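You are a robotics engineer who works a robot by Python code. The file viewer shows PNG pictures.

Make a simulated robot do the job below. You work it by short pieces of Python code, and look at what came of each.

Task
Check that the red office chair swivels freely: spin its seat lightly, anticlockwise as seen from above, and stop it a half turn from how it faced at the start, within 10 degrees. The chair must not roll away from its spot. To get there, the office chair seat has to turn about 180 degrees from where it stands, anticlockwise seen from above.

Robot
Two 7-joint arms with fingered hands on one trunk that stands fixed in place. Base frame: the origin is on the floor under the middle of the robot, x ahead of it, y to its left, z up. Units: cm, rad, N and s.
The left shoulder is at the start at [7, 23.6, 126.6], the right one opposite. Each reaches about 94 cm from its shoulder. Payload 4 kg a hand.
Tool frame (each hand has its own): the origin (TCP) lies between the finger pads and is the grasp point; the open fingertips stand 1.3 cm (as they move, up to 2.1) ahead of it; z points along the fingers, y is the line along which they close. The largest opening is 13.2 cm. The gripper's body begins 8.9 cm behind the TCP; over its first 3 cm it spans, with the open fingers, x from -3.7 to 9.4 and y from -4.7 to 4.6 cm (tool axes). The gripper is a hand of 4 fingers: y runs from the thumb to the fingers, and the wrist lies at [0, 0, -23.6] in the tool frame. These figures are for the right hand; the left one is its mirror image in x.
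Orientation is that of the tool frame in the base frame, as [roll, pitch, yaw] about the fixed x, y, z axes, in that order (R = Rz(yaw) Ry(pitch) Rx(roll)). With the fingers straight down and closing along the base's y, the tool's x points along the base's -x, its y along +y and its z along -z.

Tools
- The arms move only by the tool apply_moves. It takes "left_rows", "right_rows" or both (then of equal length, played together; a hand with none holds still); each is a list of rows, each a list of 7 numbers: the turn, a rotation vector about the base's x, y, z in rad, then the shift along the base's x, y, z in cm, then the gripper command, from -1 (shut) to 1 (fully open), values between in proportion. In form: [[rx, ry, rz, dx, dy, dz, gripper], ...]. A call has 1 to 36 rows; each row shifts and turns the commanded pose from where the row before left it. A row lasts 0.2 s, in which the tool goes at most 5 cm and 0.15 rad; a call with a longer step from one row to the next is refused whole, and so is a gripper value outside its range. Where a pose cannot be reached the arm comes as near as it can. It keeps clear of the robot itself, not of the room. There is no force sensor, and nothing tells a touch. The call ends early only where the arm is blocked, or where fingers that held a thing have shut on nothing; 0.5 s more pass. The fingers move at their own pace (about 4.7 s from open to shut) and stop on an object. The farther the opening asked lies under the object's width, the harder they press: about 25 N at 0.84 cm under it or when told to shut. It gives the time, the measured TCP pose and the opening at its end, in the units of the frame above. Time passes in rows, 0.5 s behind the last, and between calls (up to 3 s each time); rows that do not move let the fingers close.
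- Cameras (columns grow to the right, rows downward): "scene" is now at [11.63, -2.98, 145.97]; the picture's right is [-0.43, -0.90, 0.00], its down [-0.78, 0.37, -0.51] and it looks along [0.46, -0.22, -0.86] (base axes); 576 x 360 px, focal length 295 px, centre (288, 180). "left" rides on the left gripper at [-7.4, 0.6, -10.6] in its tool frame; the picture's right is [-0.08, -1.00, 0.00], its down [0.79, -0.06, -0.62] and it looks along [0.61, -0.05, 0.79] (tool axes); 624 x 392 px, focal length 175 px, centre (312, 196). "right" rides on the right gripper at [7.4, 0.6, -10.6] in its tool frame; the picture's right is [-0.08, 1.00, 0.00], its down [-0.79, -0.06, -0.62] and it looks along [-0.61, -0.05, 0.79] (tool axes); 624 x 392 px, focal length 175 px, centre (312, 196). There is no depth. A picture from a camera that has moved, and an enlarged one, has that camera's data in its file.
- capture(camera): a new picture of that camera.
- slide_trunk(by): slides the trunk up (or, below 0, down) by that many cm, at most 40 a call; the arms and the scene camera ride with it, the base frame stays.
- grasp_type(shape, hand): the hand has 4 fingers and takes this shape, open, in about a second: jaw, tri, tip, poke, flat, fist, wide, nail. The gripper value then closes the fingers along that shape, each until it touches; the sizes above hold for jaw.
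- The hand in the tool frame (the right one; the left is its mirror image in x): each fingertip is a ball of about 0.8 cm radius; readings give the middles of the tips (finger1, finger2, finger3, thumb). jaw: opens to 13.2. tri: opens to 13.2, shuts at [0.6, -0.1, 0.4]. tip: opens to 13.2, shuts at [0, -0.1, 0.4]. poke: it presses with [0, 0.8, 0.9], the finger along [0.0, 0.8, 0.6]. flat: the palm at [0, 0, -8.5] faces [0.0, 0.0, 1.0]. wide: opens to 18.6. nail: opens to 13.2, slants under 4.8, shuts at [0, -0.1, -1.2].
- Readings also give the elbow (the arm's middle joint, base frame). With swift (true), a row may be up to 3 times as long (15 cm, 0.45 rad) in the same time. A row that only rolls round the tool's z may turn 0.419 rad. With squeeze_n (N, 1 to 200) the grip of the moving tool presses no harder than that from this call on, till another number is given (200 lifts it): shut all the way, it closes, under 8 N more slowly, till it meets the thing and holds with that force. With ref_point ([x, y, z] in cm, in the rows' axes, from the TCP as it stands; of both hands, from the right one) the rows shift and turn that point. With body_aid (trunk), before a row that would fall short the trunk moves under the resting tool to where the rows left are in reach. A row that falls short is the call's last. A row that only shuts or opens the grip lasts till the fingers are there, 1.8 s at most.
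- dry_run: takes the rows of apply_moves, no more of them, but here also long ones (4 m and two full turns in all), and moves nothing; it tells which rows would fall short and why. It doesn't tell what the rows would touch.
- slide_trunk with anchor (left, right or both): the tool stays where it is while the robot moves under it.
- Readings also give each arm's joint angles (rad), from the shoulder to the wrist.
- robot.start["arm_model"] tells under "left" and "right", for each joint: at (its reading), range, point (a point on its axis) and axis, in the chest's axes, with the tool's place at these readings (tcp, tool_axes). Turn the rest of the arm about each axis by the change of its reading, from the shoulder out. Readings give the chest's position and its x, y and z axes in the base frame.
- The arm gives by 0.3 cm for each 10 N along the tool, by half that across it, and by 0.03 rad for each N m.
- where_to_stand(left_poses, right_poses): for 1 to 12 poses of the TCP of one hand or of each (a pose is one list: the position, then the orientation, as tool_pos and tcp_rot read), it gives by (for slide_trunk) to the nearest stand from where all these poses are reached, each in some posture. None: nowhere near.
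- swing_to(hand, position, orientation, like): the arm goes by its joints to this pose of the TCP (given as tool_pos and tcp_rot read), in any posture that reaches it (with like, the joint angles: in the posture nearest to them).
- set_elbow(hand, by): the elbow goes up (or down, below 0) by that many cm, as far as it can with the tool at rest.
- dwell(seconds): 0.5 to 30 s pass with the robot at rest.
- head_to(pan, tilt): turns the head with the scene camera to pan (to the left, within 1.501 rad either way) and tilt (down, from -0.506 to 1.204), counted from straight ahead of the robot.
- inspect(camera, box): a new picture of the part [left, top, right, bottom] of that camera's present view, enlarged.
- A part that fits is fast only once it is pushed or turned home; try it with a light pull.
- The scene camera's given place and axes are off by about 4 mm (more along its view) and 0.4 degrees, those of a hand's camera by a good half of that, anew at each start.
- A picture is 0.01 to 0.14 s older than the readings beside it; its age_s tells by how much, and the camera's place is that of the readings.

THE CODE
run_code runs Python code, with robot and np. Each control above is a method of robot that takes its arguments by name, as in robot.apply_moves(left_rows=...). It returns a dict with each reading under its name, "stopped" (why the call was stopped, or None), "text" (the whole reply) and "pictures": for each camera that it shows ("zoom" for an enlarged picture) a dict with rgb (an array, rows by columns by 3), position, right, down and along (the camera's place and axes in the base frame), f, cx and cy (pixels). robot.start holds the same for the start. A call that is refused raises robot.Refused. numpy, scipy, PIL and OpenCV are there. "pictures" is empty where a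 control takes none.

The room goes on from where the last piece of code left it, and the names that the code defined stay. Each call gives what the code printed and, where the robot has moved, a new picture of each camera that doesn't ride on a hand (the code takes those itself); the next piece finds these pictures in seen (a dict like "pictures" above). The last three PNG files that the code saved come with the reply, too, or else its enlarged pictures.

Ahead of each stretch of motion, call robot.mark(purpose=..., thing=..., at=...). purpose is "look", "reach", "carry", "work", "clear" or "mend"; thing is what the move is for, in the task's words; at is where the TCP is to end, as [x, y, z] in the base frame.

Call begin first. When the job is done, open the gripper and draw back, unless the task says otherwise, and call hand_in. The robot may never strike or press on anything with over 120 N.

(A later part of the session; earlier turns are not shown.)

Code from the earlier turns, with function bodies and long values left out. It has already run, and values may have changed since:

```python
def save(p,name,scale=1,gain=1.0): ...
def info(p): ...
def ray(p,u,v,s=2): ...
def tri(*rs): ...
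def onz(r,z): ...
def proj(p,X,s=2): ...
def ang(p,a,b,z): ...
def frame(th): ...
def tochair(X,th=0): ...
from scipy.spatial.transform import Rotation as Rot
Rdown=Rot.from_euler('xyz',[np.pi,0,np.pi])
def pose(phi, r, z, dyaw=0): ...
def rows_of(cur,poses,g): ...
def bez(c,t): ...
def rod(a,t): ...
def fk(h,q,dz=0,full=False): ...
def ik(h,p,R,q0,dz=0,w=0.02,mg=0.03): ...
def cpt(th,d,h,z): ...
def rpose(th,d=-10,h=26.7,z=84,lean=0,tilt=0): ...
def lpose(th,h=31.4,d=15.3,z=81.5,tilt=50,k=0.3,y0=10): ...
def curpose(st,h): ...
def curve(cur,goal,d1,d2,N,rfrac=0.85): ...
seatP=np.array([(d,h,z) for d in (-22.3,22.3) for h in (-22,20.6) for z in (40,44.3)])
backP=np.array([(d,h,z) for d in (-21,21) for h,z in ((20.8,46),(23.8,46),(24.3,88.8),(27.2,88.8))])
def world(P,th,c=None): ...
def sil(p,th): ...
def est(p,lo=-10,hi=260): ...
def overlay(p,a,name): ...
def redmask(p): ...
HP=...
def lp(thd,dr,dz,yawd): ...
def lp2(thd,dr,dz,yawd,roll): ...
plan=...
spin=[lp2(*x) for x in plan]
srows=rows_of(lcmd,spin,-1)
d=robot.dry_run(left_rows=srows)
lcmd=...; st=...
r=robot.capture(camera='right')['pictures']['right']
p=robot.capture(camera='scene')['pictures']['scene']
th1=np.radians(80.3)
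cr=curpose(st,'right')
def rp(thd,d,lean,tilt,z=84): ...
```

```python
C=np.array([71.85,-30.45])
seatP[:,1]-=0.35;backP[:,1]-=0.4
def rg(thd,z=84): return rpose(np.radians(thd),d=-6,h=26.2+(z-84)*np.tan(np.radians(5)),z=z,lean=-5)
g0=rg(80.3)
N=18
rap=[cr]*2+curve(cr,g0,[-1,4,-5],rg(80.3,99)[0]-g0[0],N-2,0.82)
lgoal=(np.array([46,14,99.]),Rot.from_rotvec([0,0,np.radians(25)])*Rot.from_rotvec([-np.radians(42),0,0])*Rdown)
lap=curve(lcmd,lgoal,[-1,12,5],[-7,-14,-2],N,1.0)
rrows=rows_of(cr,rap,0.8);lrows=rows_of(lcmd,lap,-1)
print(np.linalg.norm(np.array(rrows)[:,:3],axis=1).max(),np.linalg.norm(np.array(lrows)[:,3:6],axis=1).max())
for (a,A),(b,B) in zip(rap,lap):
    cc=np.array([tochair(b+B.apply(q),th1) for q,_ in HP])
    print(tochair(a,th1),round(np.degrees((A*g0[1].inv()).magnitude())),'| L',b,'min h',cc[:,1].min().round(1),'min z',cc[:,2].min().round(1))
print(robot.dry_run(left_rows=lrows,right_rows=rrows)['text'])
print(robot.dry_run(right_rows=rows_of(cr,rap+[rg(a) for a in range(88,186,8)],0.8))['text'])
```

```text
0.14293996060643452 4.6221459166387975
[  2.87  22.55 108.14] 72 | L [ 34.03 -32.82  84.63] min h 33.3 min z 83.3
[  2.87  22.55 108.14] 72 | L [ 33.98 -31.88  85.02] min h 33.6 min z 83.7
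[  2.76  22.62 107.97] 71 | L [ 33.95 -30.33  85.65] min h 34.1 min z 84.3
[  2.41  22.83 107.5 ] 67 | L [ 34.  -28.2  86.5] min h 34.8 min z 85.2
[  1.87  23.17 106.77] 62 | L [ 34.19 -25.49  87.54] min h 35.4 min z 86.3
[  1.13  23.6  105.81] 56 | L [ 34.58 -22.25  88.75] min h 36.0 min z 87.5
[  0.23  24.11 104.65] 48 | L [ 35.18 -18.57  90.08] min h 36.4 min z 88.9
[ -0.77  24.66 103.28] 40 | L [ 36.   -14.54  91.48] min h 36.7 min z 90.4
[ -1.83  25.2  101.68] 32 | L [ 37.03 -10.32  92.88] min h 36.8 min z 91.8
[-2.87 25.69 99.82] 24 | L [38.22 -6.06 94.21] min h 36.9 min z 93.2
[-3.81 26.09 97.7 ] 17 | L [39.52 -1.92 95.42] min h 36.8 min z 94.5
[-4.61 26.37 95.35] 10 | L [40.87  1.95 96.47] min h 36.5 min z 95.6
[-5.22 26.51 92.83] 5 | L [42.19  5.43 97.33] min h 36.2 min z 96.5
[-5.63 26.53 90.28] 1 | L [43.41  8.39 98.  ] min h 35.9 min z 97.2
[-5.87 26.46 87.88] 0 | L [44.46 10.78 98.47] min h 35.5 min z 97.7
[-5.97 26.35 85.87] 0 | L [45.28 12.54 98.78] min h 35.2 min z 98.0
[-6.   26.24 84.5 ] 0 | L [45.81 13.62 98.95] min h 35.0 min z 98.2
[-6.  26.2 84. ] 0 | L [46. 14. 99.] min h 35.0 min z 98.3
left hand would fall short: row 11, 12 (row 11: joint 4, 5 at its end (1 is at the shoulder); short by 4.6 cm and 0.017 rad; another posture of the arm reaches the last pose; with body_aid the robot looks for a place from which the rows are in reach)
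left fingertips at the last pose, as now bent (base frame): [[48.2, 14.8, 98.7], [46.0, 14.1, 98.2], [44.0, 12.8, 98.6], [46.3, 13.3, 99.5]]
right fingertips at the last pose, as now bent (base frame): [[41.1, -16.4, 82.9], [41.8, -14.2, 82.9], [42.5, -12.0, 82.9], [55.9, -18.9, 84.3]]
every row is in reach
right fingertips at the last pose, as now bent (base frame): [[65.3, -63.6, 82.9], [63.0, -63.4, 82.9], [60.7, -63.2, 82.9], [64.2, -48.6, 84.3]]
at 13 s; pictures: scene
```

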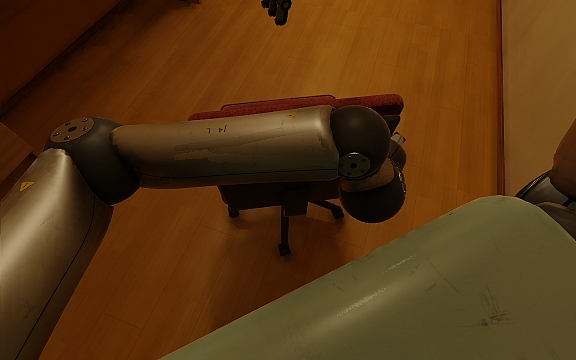

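```python
lgoal=(np.array([53,14,95.]),Rot.from_rotvec([0,0,np.radians(10)])*Rot.from_rotvec([-np.radians(48),0,0])*Rdown)
lap=curve(lcmd,lgoal,[2,12,4],[-9,-14,-2],N,0.8)
lrows=rows_of(lcmd,lap,-1)
mh=[np.array([tochair(b+B.apply(q),th1) for q,_ in HP])[:,1].min() for b,B in lap]
print(np.array(mh),np.linalg.norm(np.array(lrows)[:,3:6],axis=1).max())
d=robot.dry_run(left_rows=lrows,right_rows=rrows);print(d['text'])
if 'every row is in reach' in d['text'] and min(mh)>32:
    robot.mark(purpose='reach',thing='red office chair backrest',at=g0[0].round(1).tolist())
    st=robot.apply_moves(left_rows=lrows,right_rows=rrows);lcmd=lap[-1];print(st['text'],g0[0],g0[1].as_euler('xyz'))
    save(robot.capture(camera='right')['pictures']['right'],'a.png',2,1.5)
    save(robot.inspect(camera='scene',box=[160,20,380,160])['pictures']['zoom'],'b.png',2,1.8)
    save(robot.capture(camera='left')['pictures']['left'],'c.png',2,1.5)
```

```text
[33.19 33.31 33.48 33.39 33.18 32.89 32.49 31.98 31.36 30.66 29.9  29.11 28.35 27.67 27.12 26.67 26.36 26.25] 4.693787345566099
every row is in reach
left fingertips at the last pose, as now bent (base frame): [[55.3, 14.2, 94.7], [53.0, 14.0, 94.2], [50.8, 13.3, 94.6], [53.1, 13.3, 95.6]]
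right fingertips at the last pose, as now bent (base frame): [[41.1, -16.4, 82.9], [41.8, -14.2, 82.9], [42.5, -12.0, 82.9], [55.9, -18.9, 84.3]]
at 13 s; pictures: scene
```

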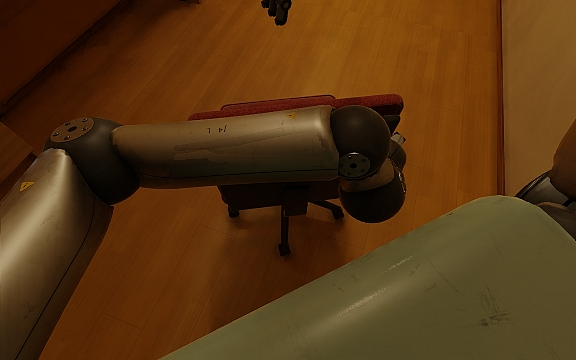

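```python
def boxd(c): return np.linalg.norm(np.maximum(0,np.maximum(np.array([-21.5,20,45])-c,c-np.array([21.5,29.7,89.5]))))
mh=[min(boxd(tochair(b+B.apply(q),th1))-r_ for q,r_ in HP) for b,B in lap];print(np.array(mh))
if min(mh)>2:
    robot.mark(purpose='reach',thing='red office chair backrest',at=g0[0].round(1).tolist())
    st=robot.apply_moves(left_rows=lrows,right_rows=rrows);lcmd=lap[-1];print(st['text'],g0[0],g0[1].as_euler('xyz'))
    save(robot.capture(camera='right')['pictures']['right'],'a.png',2,1.5)
    save(robot.inspect(camera='scene',box=[160,20,380,160])['pictures']['zoom'],'b.png',2,1.8)
    save(robot.capture(camera='left')['pictures']['left'],'c.png',2,1.5)
```

```text
[ 2.69  2.81  2.98  3.16  3.32  3.43  3.45  3.37  3.19  3.07  3.04  3.66  6.4   8.7  10.94 12.67 13.74 14.12]
clock: 17.7
left_tool_pos: [52.87, 14.0, 95.19]
left_tcp_rot: [-2.298, 0.002, -2.964]
left_grip_width: 0.02
left_shape: jaw
left_fingertips: [[-2.32, 0.18, 0.33], [-0.02, 0.7, 0.55], [2.32, 0.14, 0.48], [0.04, -0.78, 0.31]]
left_joint angles: [1.306, 1.082, -1.052, 1.944, -1.122, 0.394, -1.979]
left_elbow: [25.47, 52.7, 108.49]
right_tool_pos: [48.64, -16.46, 83.94]
right_tcp_rot: [-3.056, -0.002, -1.895]
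right_grip_width: 11.84
right_shape: jaw
right_fingertips: [[2.34, 6.71, 0.45], [-0.04, 6.77, 0.51], [-2.35, 6.85, 0.47], [0.0, -6.89, 0.39]]
right_joint angles: [-1.094, 2.559, 1.08, 2.042, -1.216, 0.168, 0.161]
right_elbow: [34.81, -40.49, 124.46]
left joints allow a turn about the tool's z of: [1.047, -5.061]
right joints allow a turn about the tool's z of: [2.793, -3.142]
trunk travel left (down, up): [-59.6, 34.4]
chest position: [0.37, -0.03, 111.51]
chest axes: [[1.0, 0.0, -0.0035], [0.0, 1.0, -0.0006], [0.0035, 0.0006, 1.0]]
head pan, tilt: [-0.443, 1.038] [ 48.88 -16.49  84.  ] [-3.05  0.   -1.89]
at 18 s; pictures: scene, a.png, b.png, c.png
```

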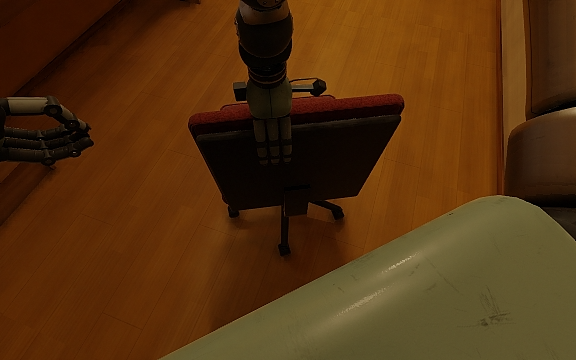

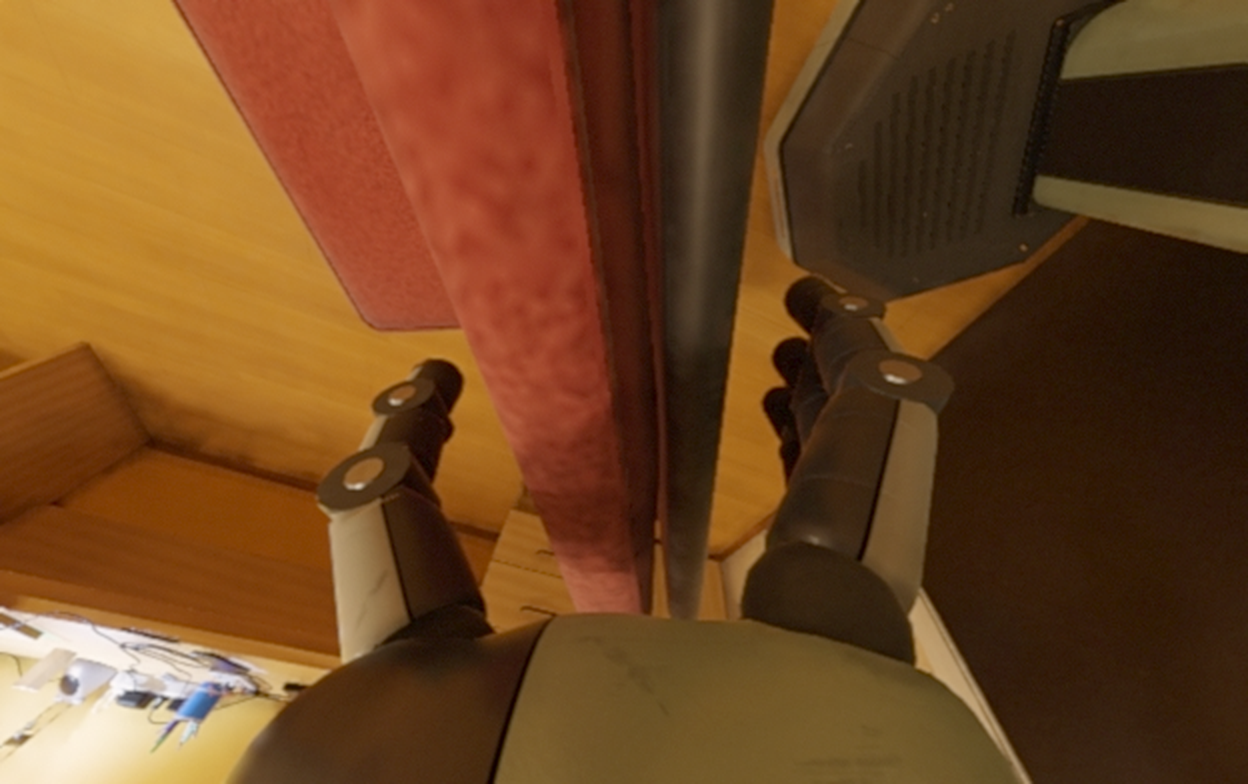

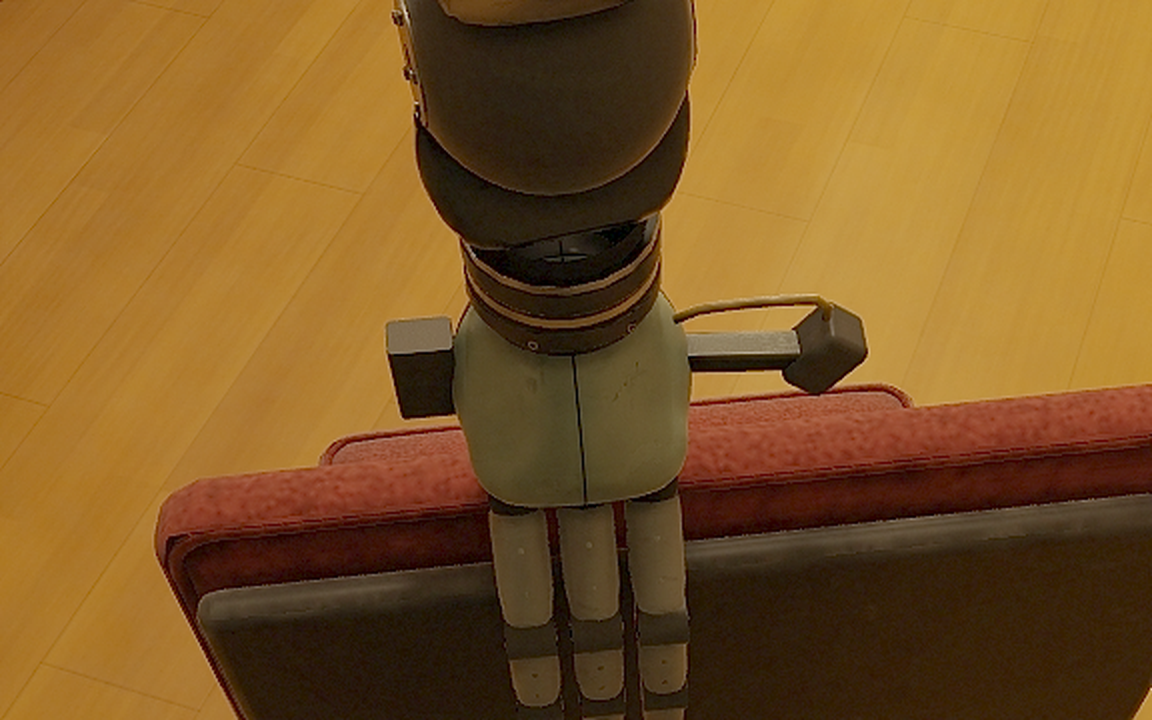

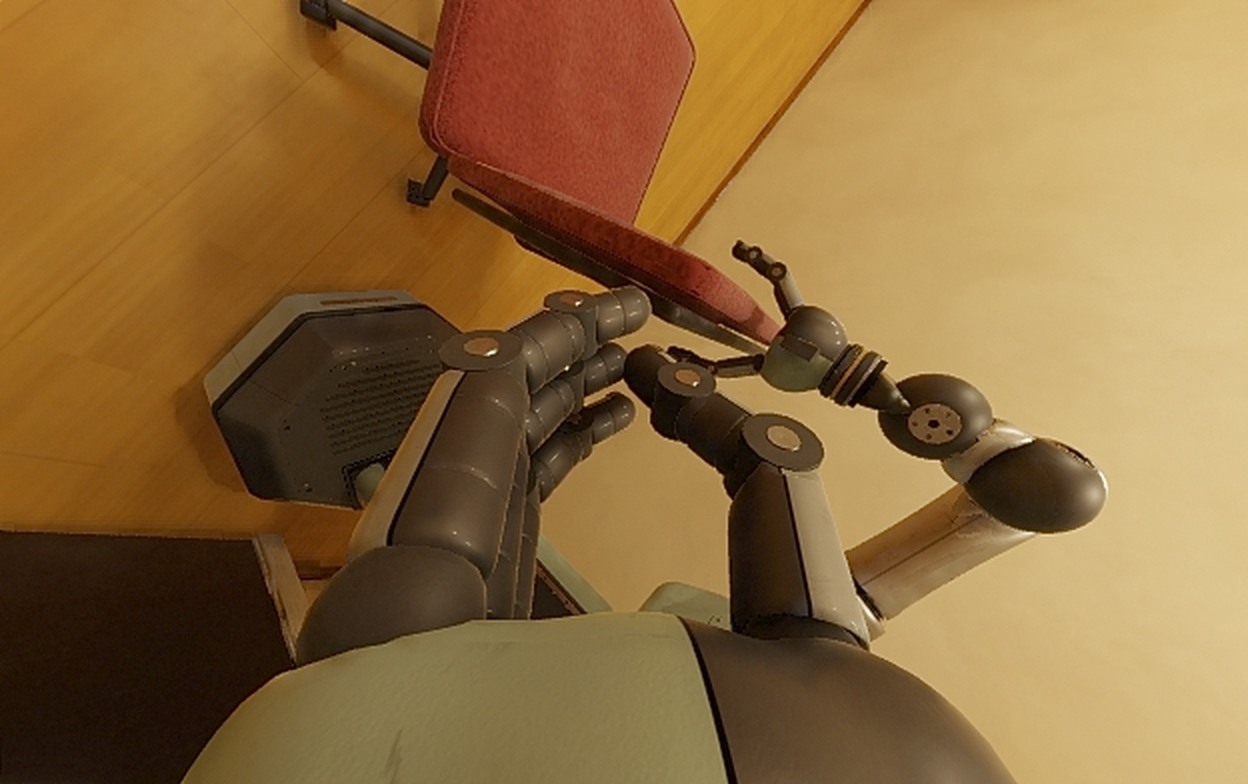

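```python
robot.mark(purpose='reach',thing='red office chair backrest',at=g0[0].round(1).tolist())
st=robot.apply_moves(right_rows=[[0,0,0,0,0,0,-1]]*2,squeeze_n=15)
print(st['stopped'],st['clock'],st['right_tool_pos'],st['right_tcp_rot'],st['right_grip_width'],st['right_fingertips'])
save(robot.capture(camera='right')['pictures']['right'],'a.png',2,1.5)
w=np.array([1,2,3,4]+[4.6]*17+[4,3,2,1.2,0.5]);angs=80.3+np.cumsum(w)/w.sum()*(180.3-80.3)
turn=[rg(a) for a in angs];trows=rows_of(g0,turn,-1)
print(robot.dry_run(right_rows=trows)['text'])
```

```text
None 20.6 [48.64, -16.59, 84.04] [-3.057, -0.004, -1.896] 6.47 [[2.29, 3.78, 0.53], [-0.05, 3.75, 0.53], [-2.37, 3.92, 0.51], [0.0, -4.47, 0.36]]
every row is in reach
right fingertips at the last pose, as now bent (base frame): [[63.7, -59.6, 83.2], [61.4, -59.2, 83.2], [59.1, -59.0, 83.2], [62.6, -51.1, 84.0]]
at 21 s; pictures: scene, a.png
```

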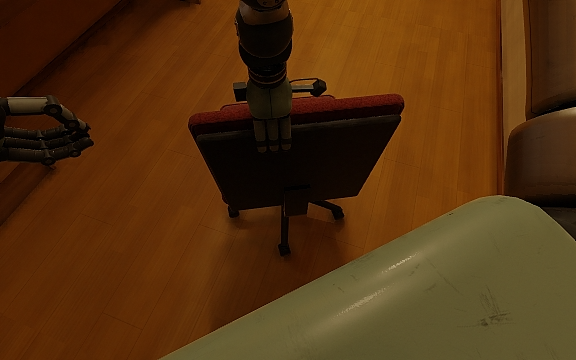

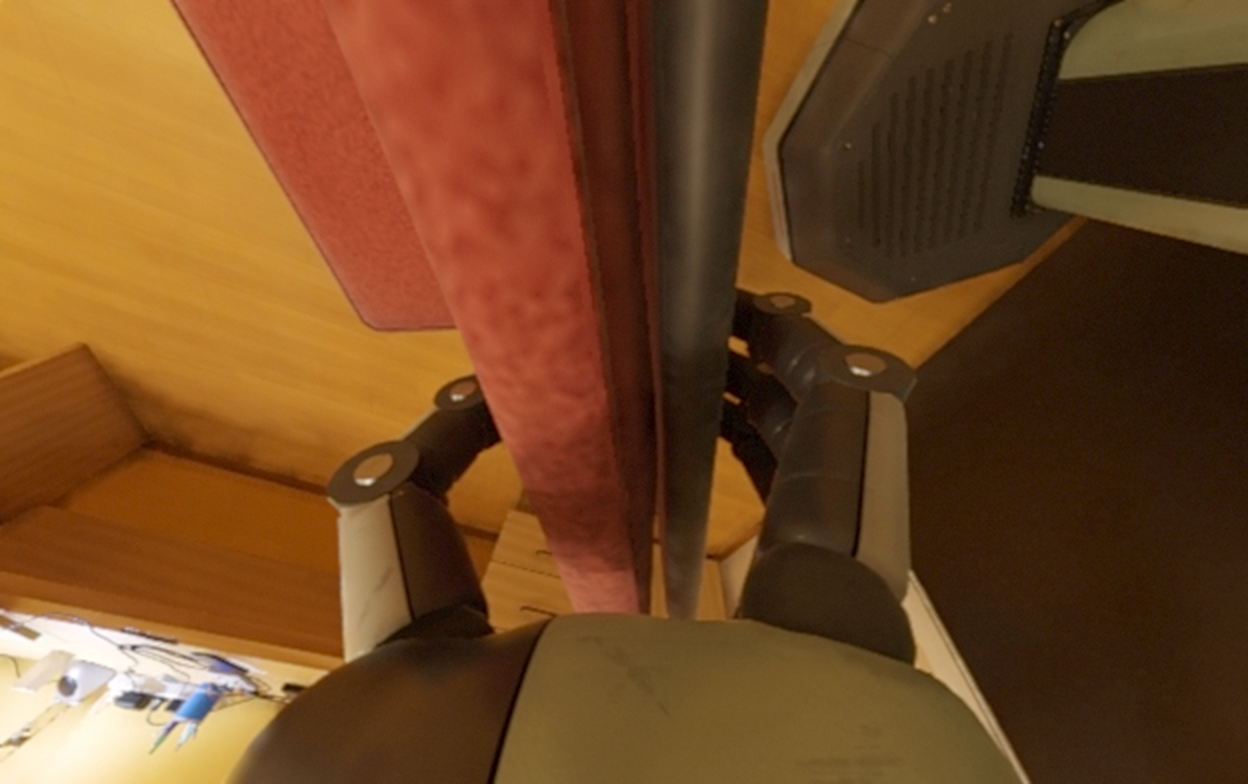

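```python
robot.mark(purpose='work',thing='red office chair seat',at=turn[-1][0].round(1).tolist())
st=robot.apply_moves(right_rows=trows);rcmd=turn[-1]
print(st['stopped'],st['clock'],st['right_tool_pos'],rcmd[0],st['right_tcp_rot'],st['right_grip_width'],st['right_fingertips'],st['right_joint angles'])
p=robot.capture(camera='scene')['pictures']['scene'];l=robot.capture(camera='left')['pictures']['left']
print(est(p),est(l));overlay(p,180,'a.png');overlay(l,180,'b.png')
b=robot.inspect(camera='scene',box=[210,175,360,269])['pictures']['zoom'];save(b,'c.png',2,2)
```

```text
None 26.4 [62.26, -54.94, 83.98] [ 62.09 -55.49  84.  ] [-3.048, 0.005, -0.142] 6.41 [[2.33, 3.38, 0.43], [0.04, 3.42, 0.54], [-2.31, 3.37, 0.52], [-0.06, -4.94, 0.33]] [-1.091, 2.496, 0.236, 0.92, -0.78, 0.972, -2.587]
180.0 179.5
at 26 s; pictures: scene, a.png, b.png, c.png
```

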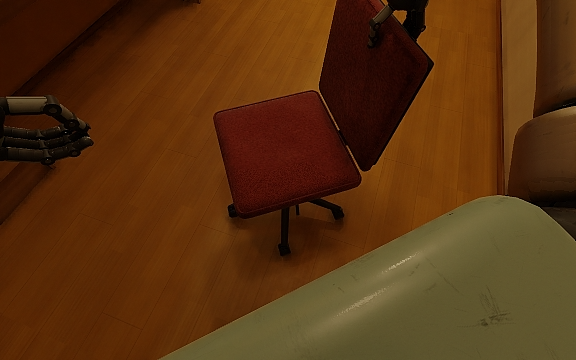

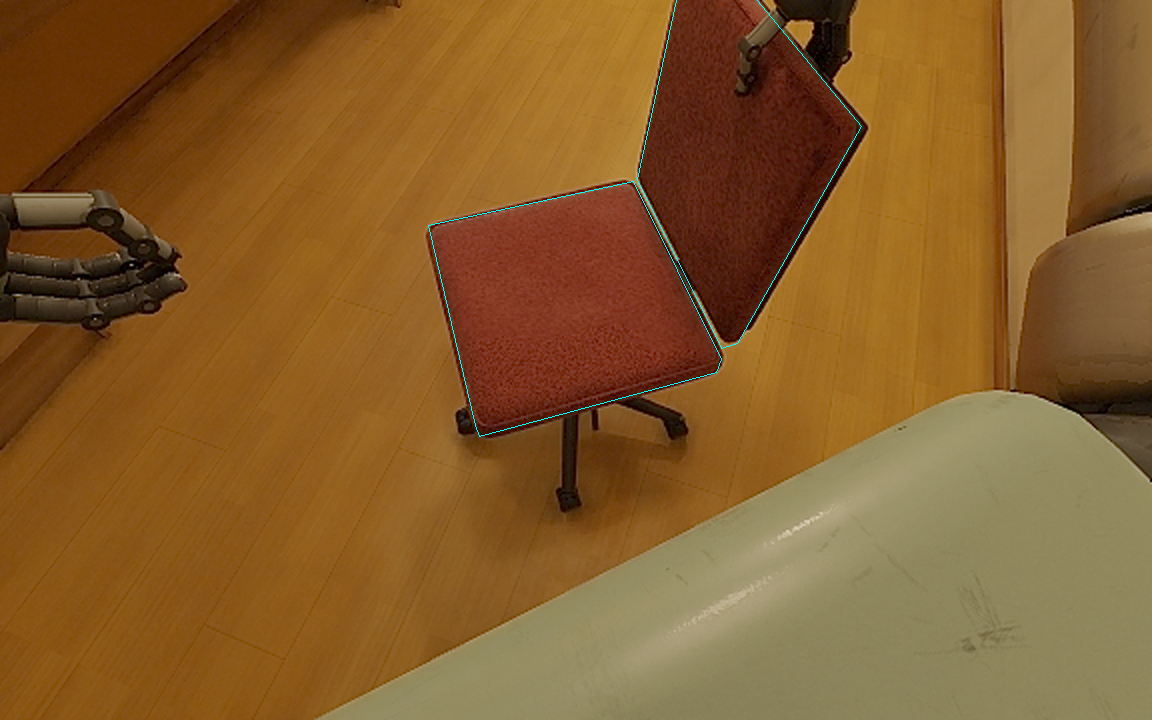

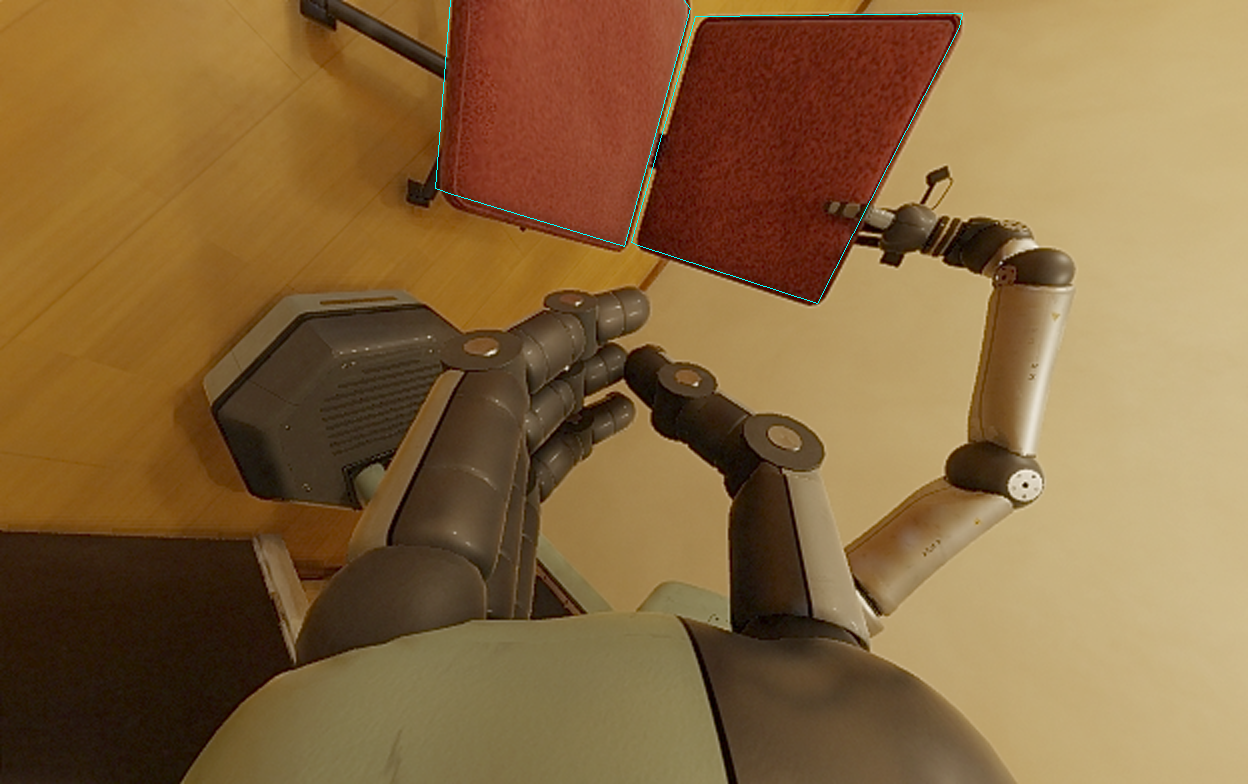

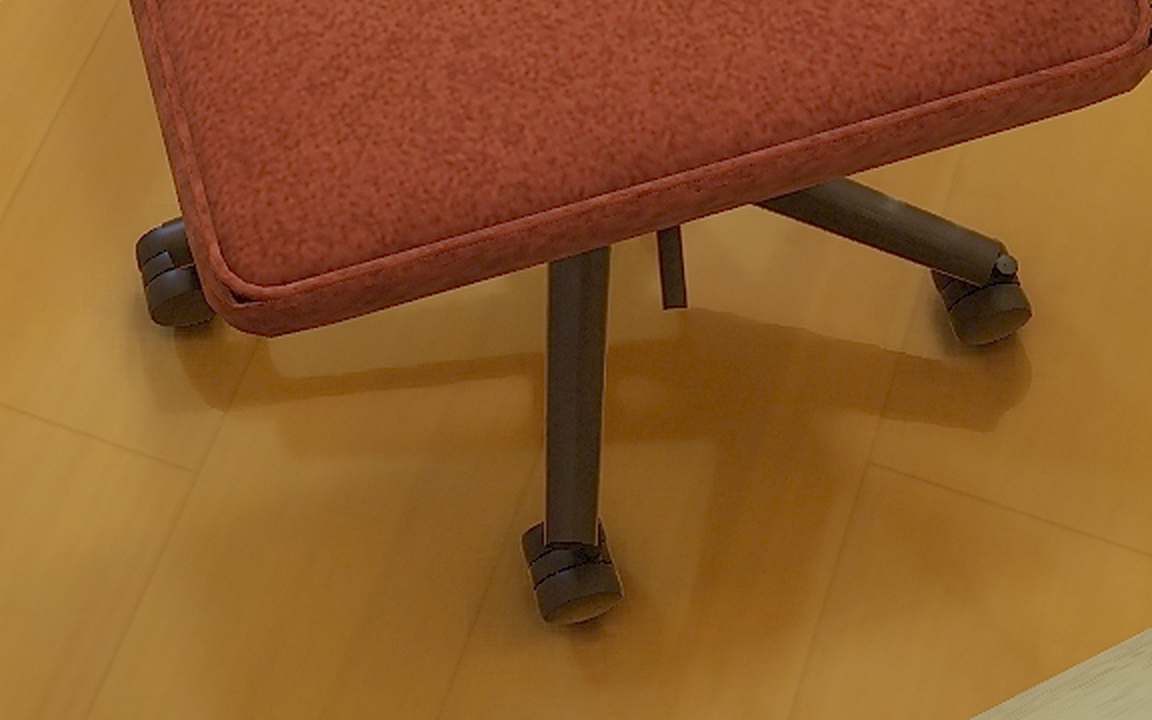

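```python
end=(np.array([47,-48,103.]),Rot.from_rotvec([0,0,-0.25])*rcmd[1])
ps=curve(rcmd,end,rg(180.3,100)[0]-rcmd[0],[8,-4,-1],11)
# keep the hand's heading until the tips are over the backrest
ps=[(p_,Rot.from_rotvec([0,0,-0.25*np.clip((p_[2]-92)/11,0,1)])*rcmd[1]) for p_,_ in ps]
rows=[[0,0,0,0,0,0,1]]+rows_of(rcmd,ps,1)
print(np.array([tochair(p_,np.pi) for p_,_ in ps]),np.linalg.norm(np.array(rows)[:,3:6],axis=1).max())
d=robot.dry_run(right_rows=rows);print(d['text'])
if 'every row is in reach' in d['text']:
    robot.mark(purpose='clear',thing='red office chair',at=end[0].tolist())
    st=robot.apply_moves(right_rows=rows,left_rows=[[0,0,0,0,0,0,1]]*len(rows))
    print(st['stopped'],st['clock'],st['right_tool_pos'],st['right_grip_width'],st['left_grip_width'])
    p=robot.capture(camera='scene')['pictures']['scene'];l=robot.capture(camera='left')['pictures']['left']
    print(est(p),est(l));overlay(p,180,'a.png');overlay(l,180,'b.png')
    b=robot.inspect(camera='scene',box=[210,175,360,269])['pictures']['zoom'];save(b,'c.png',2,2)
```

```text
[[ -5.87  26.32  85.1 ]
 [ -6.03  26.48  87.87]
 [ -6.57  26.52  91.44]
 [ -7.72  26.26  94.98]
 [ -9.55  25.65  97.95]
 [-11.95  24.74 100.1 ]
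 [-14.68  23.69 101.47]
 [-17.38  22.68 102.27]
 [-19.71  21.84 102.71]
 [-21.32  21.3  102.93]
 [-21.91  21.11 103.  ]] 3.733119355084233
every row is in reach
right fingertips at the last pose, as now bent (base frame): [[47.7, -52.0, 102.3], [45.6, -51.1, 102.3], [43.4, -50.2, 102.3], [48.8, -43.5, 103.2]]
None 31.5 [46.85, -47.86, 102.93] 13.2 13.15
180.5 179.5
at 32 s; pictures: scene, a.png, b.png, c.png
```

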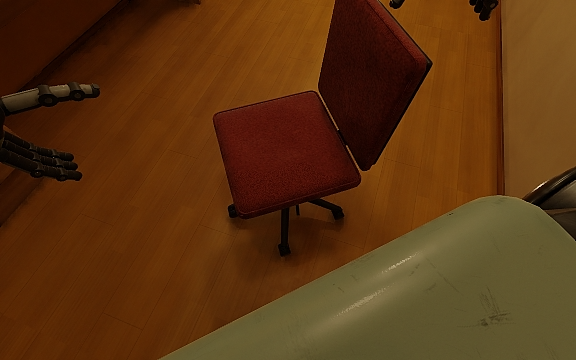

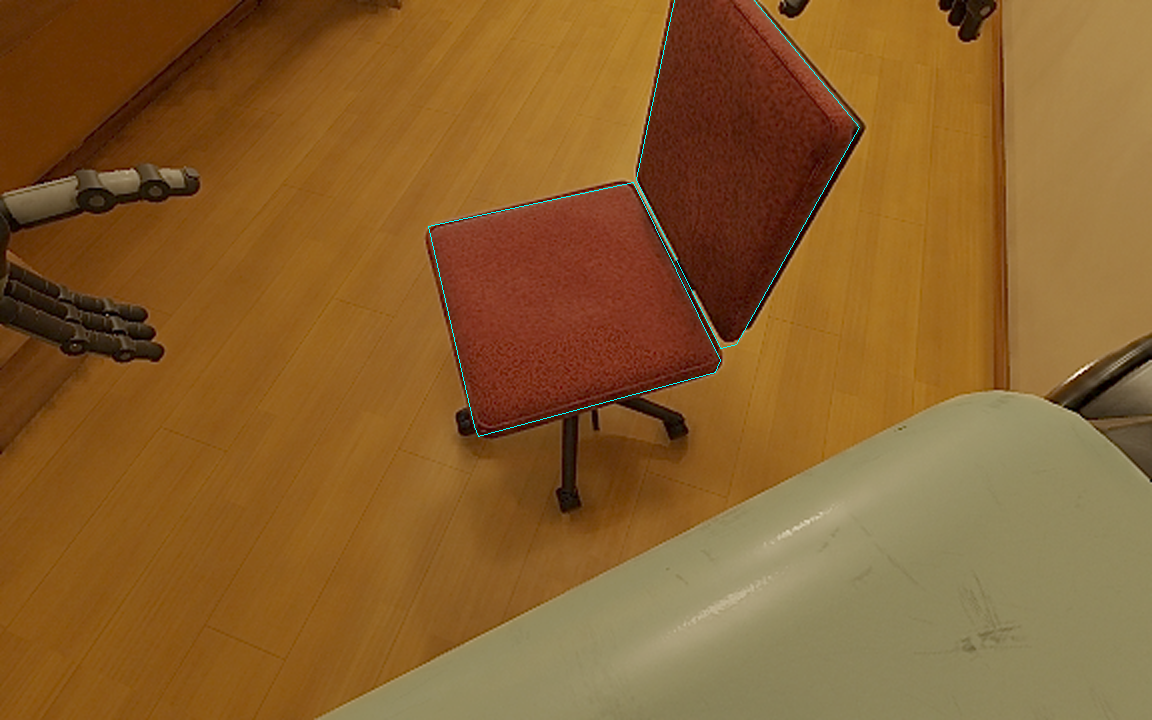

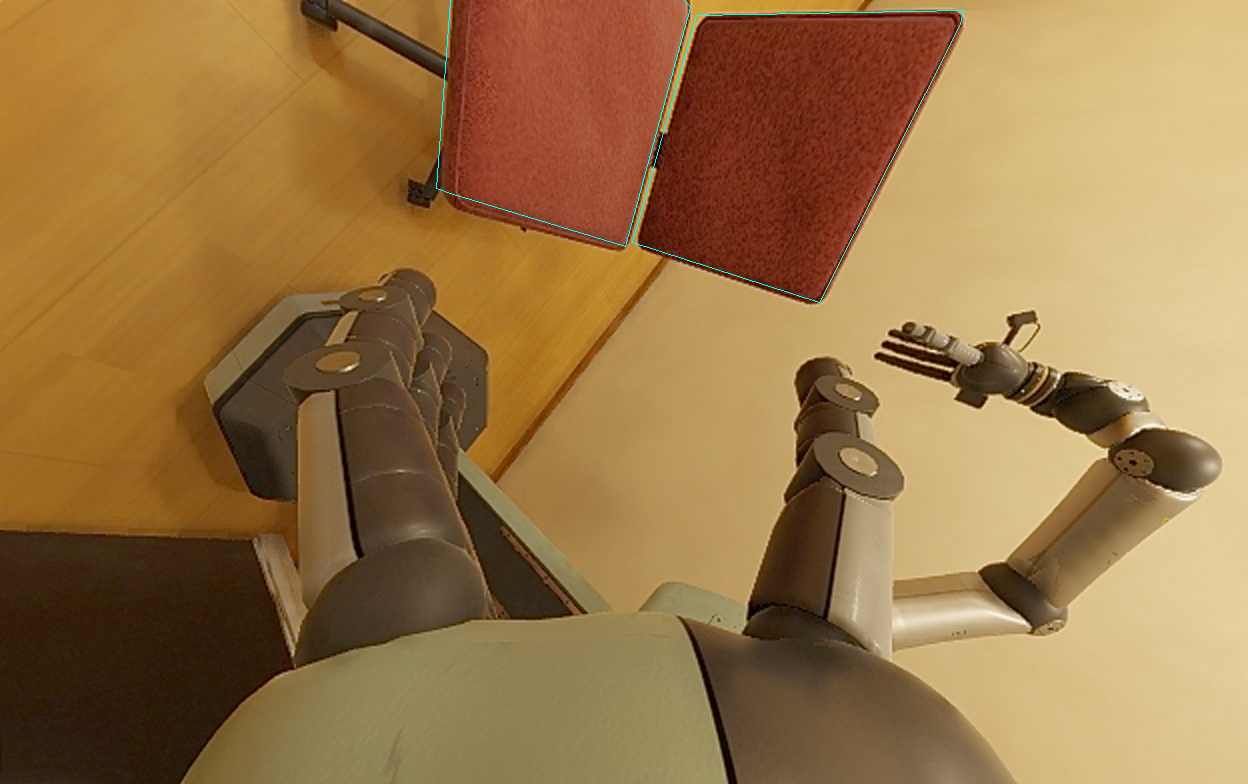

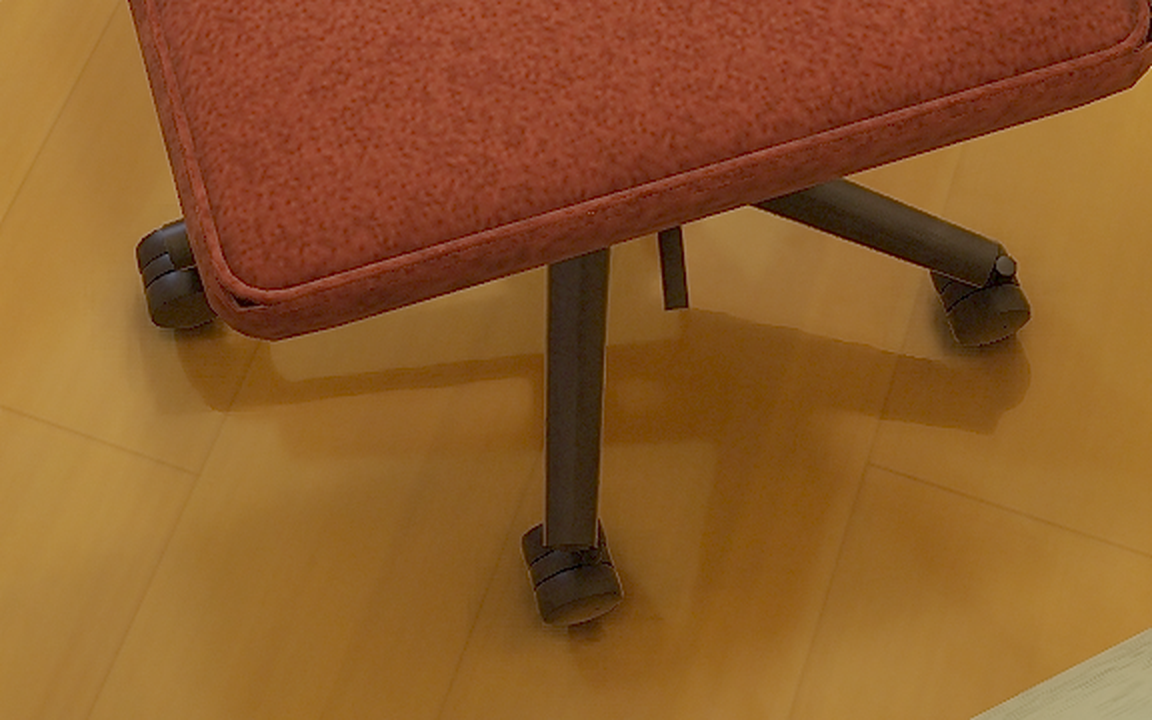

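Request:
hand_in()

```text
Handed in.
```

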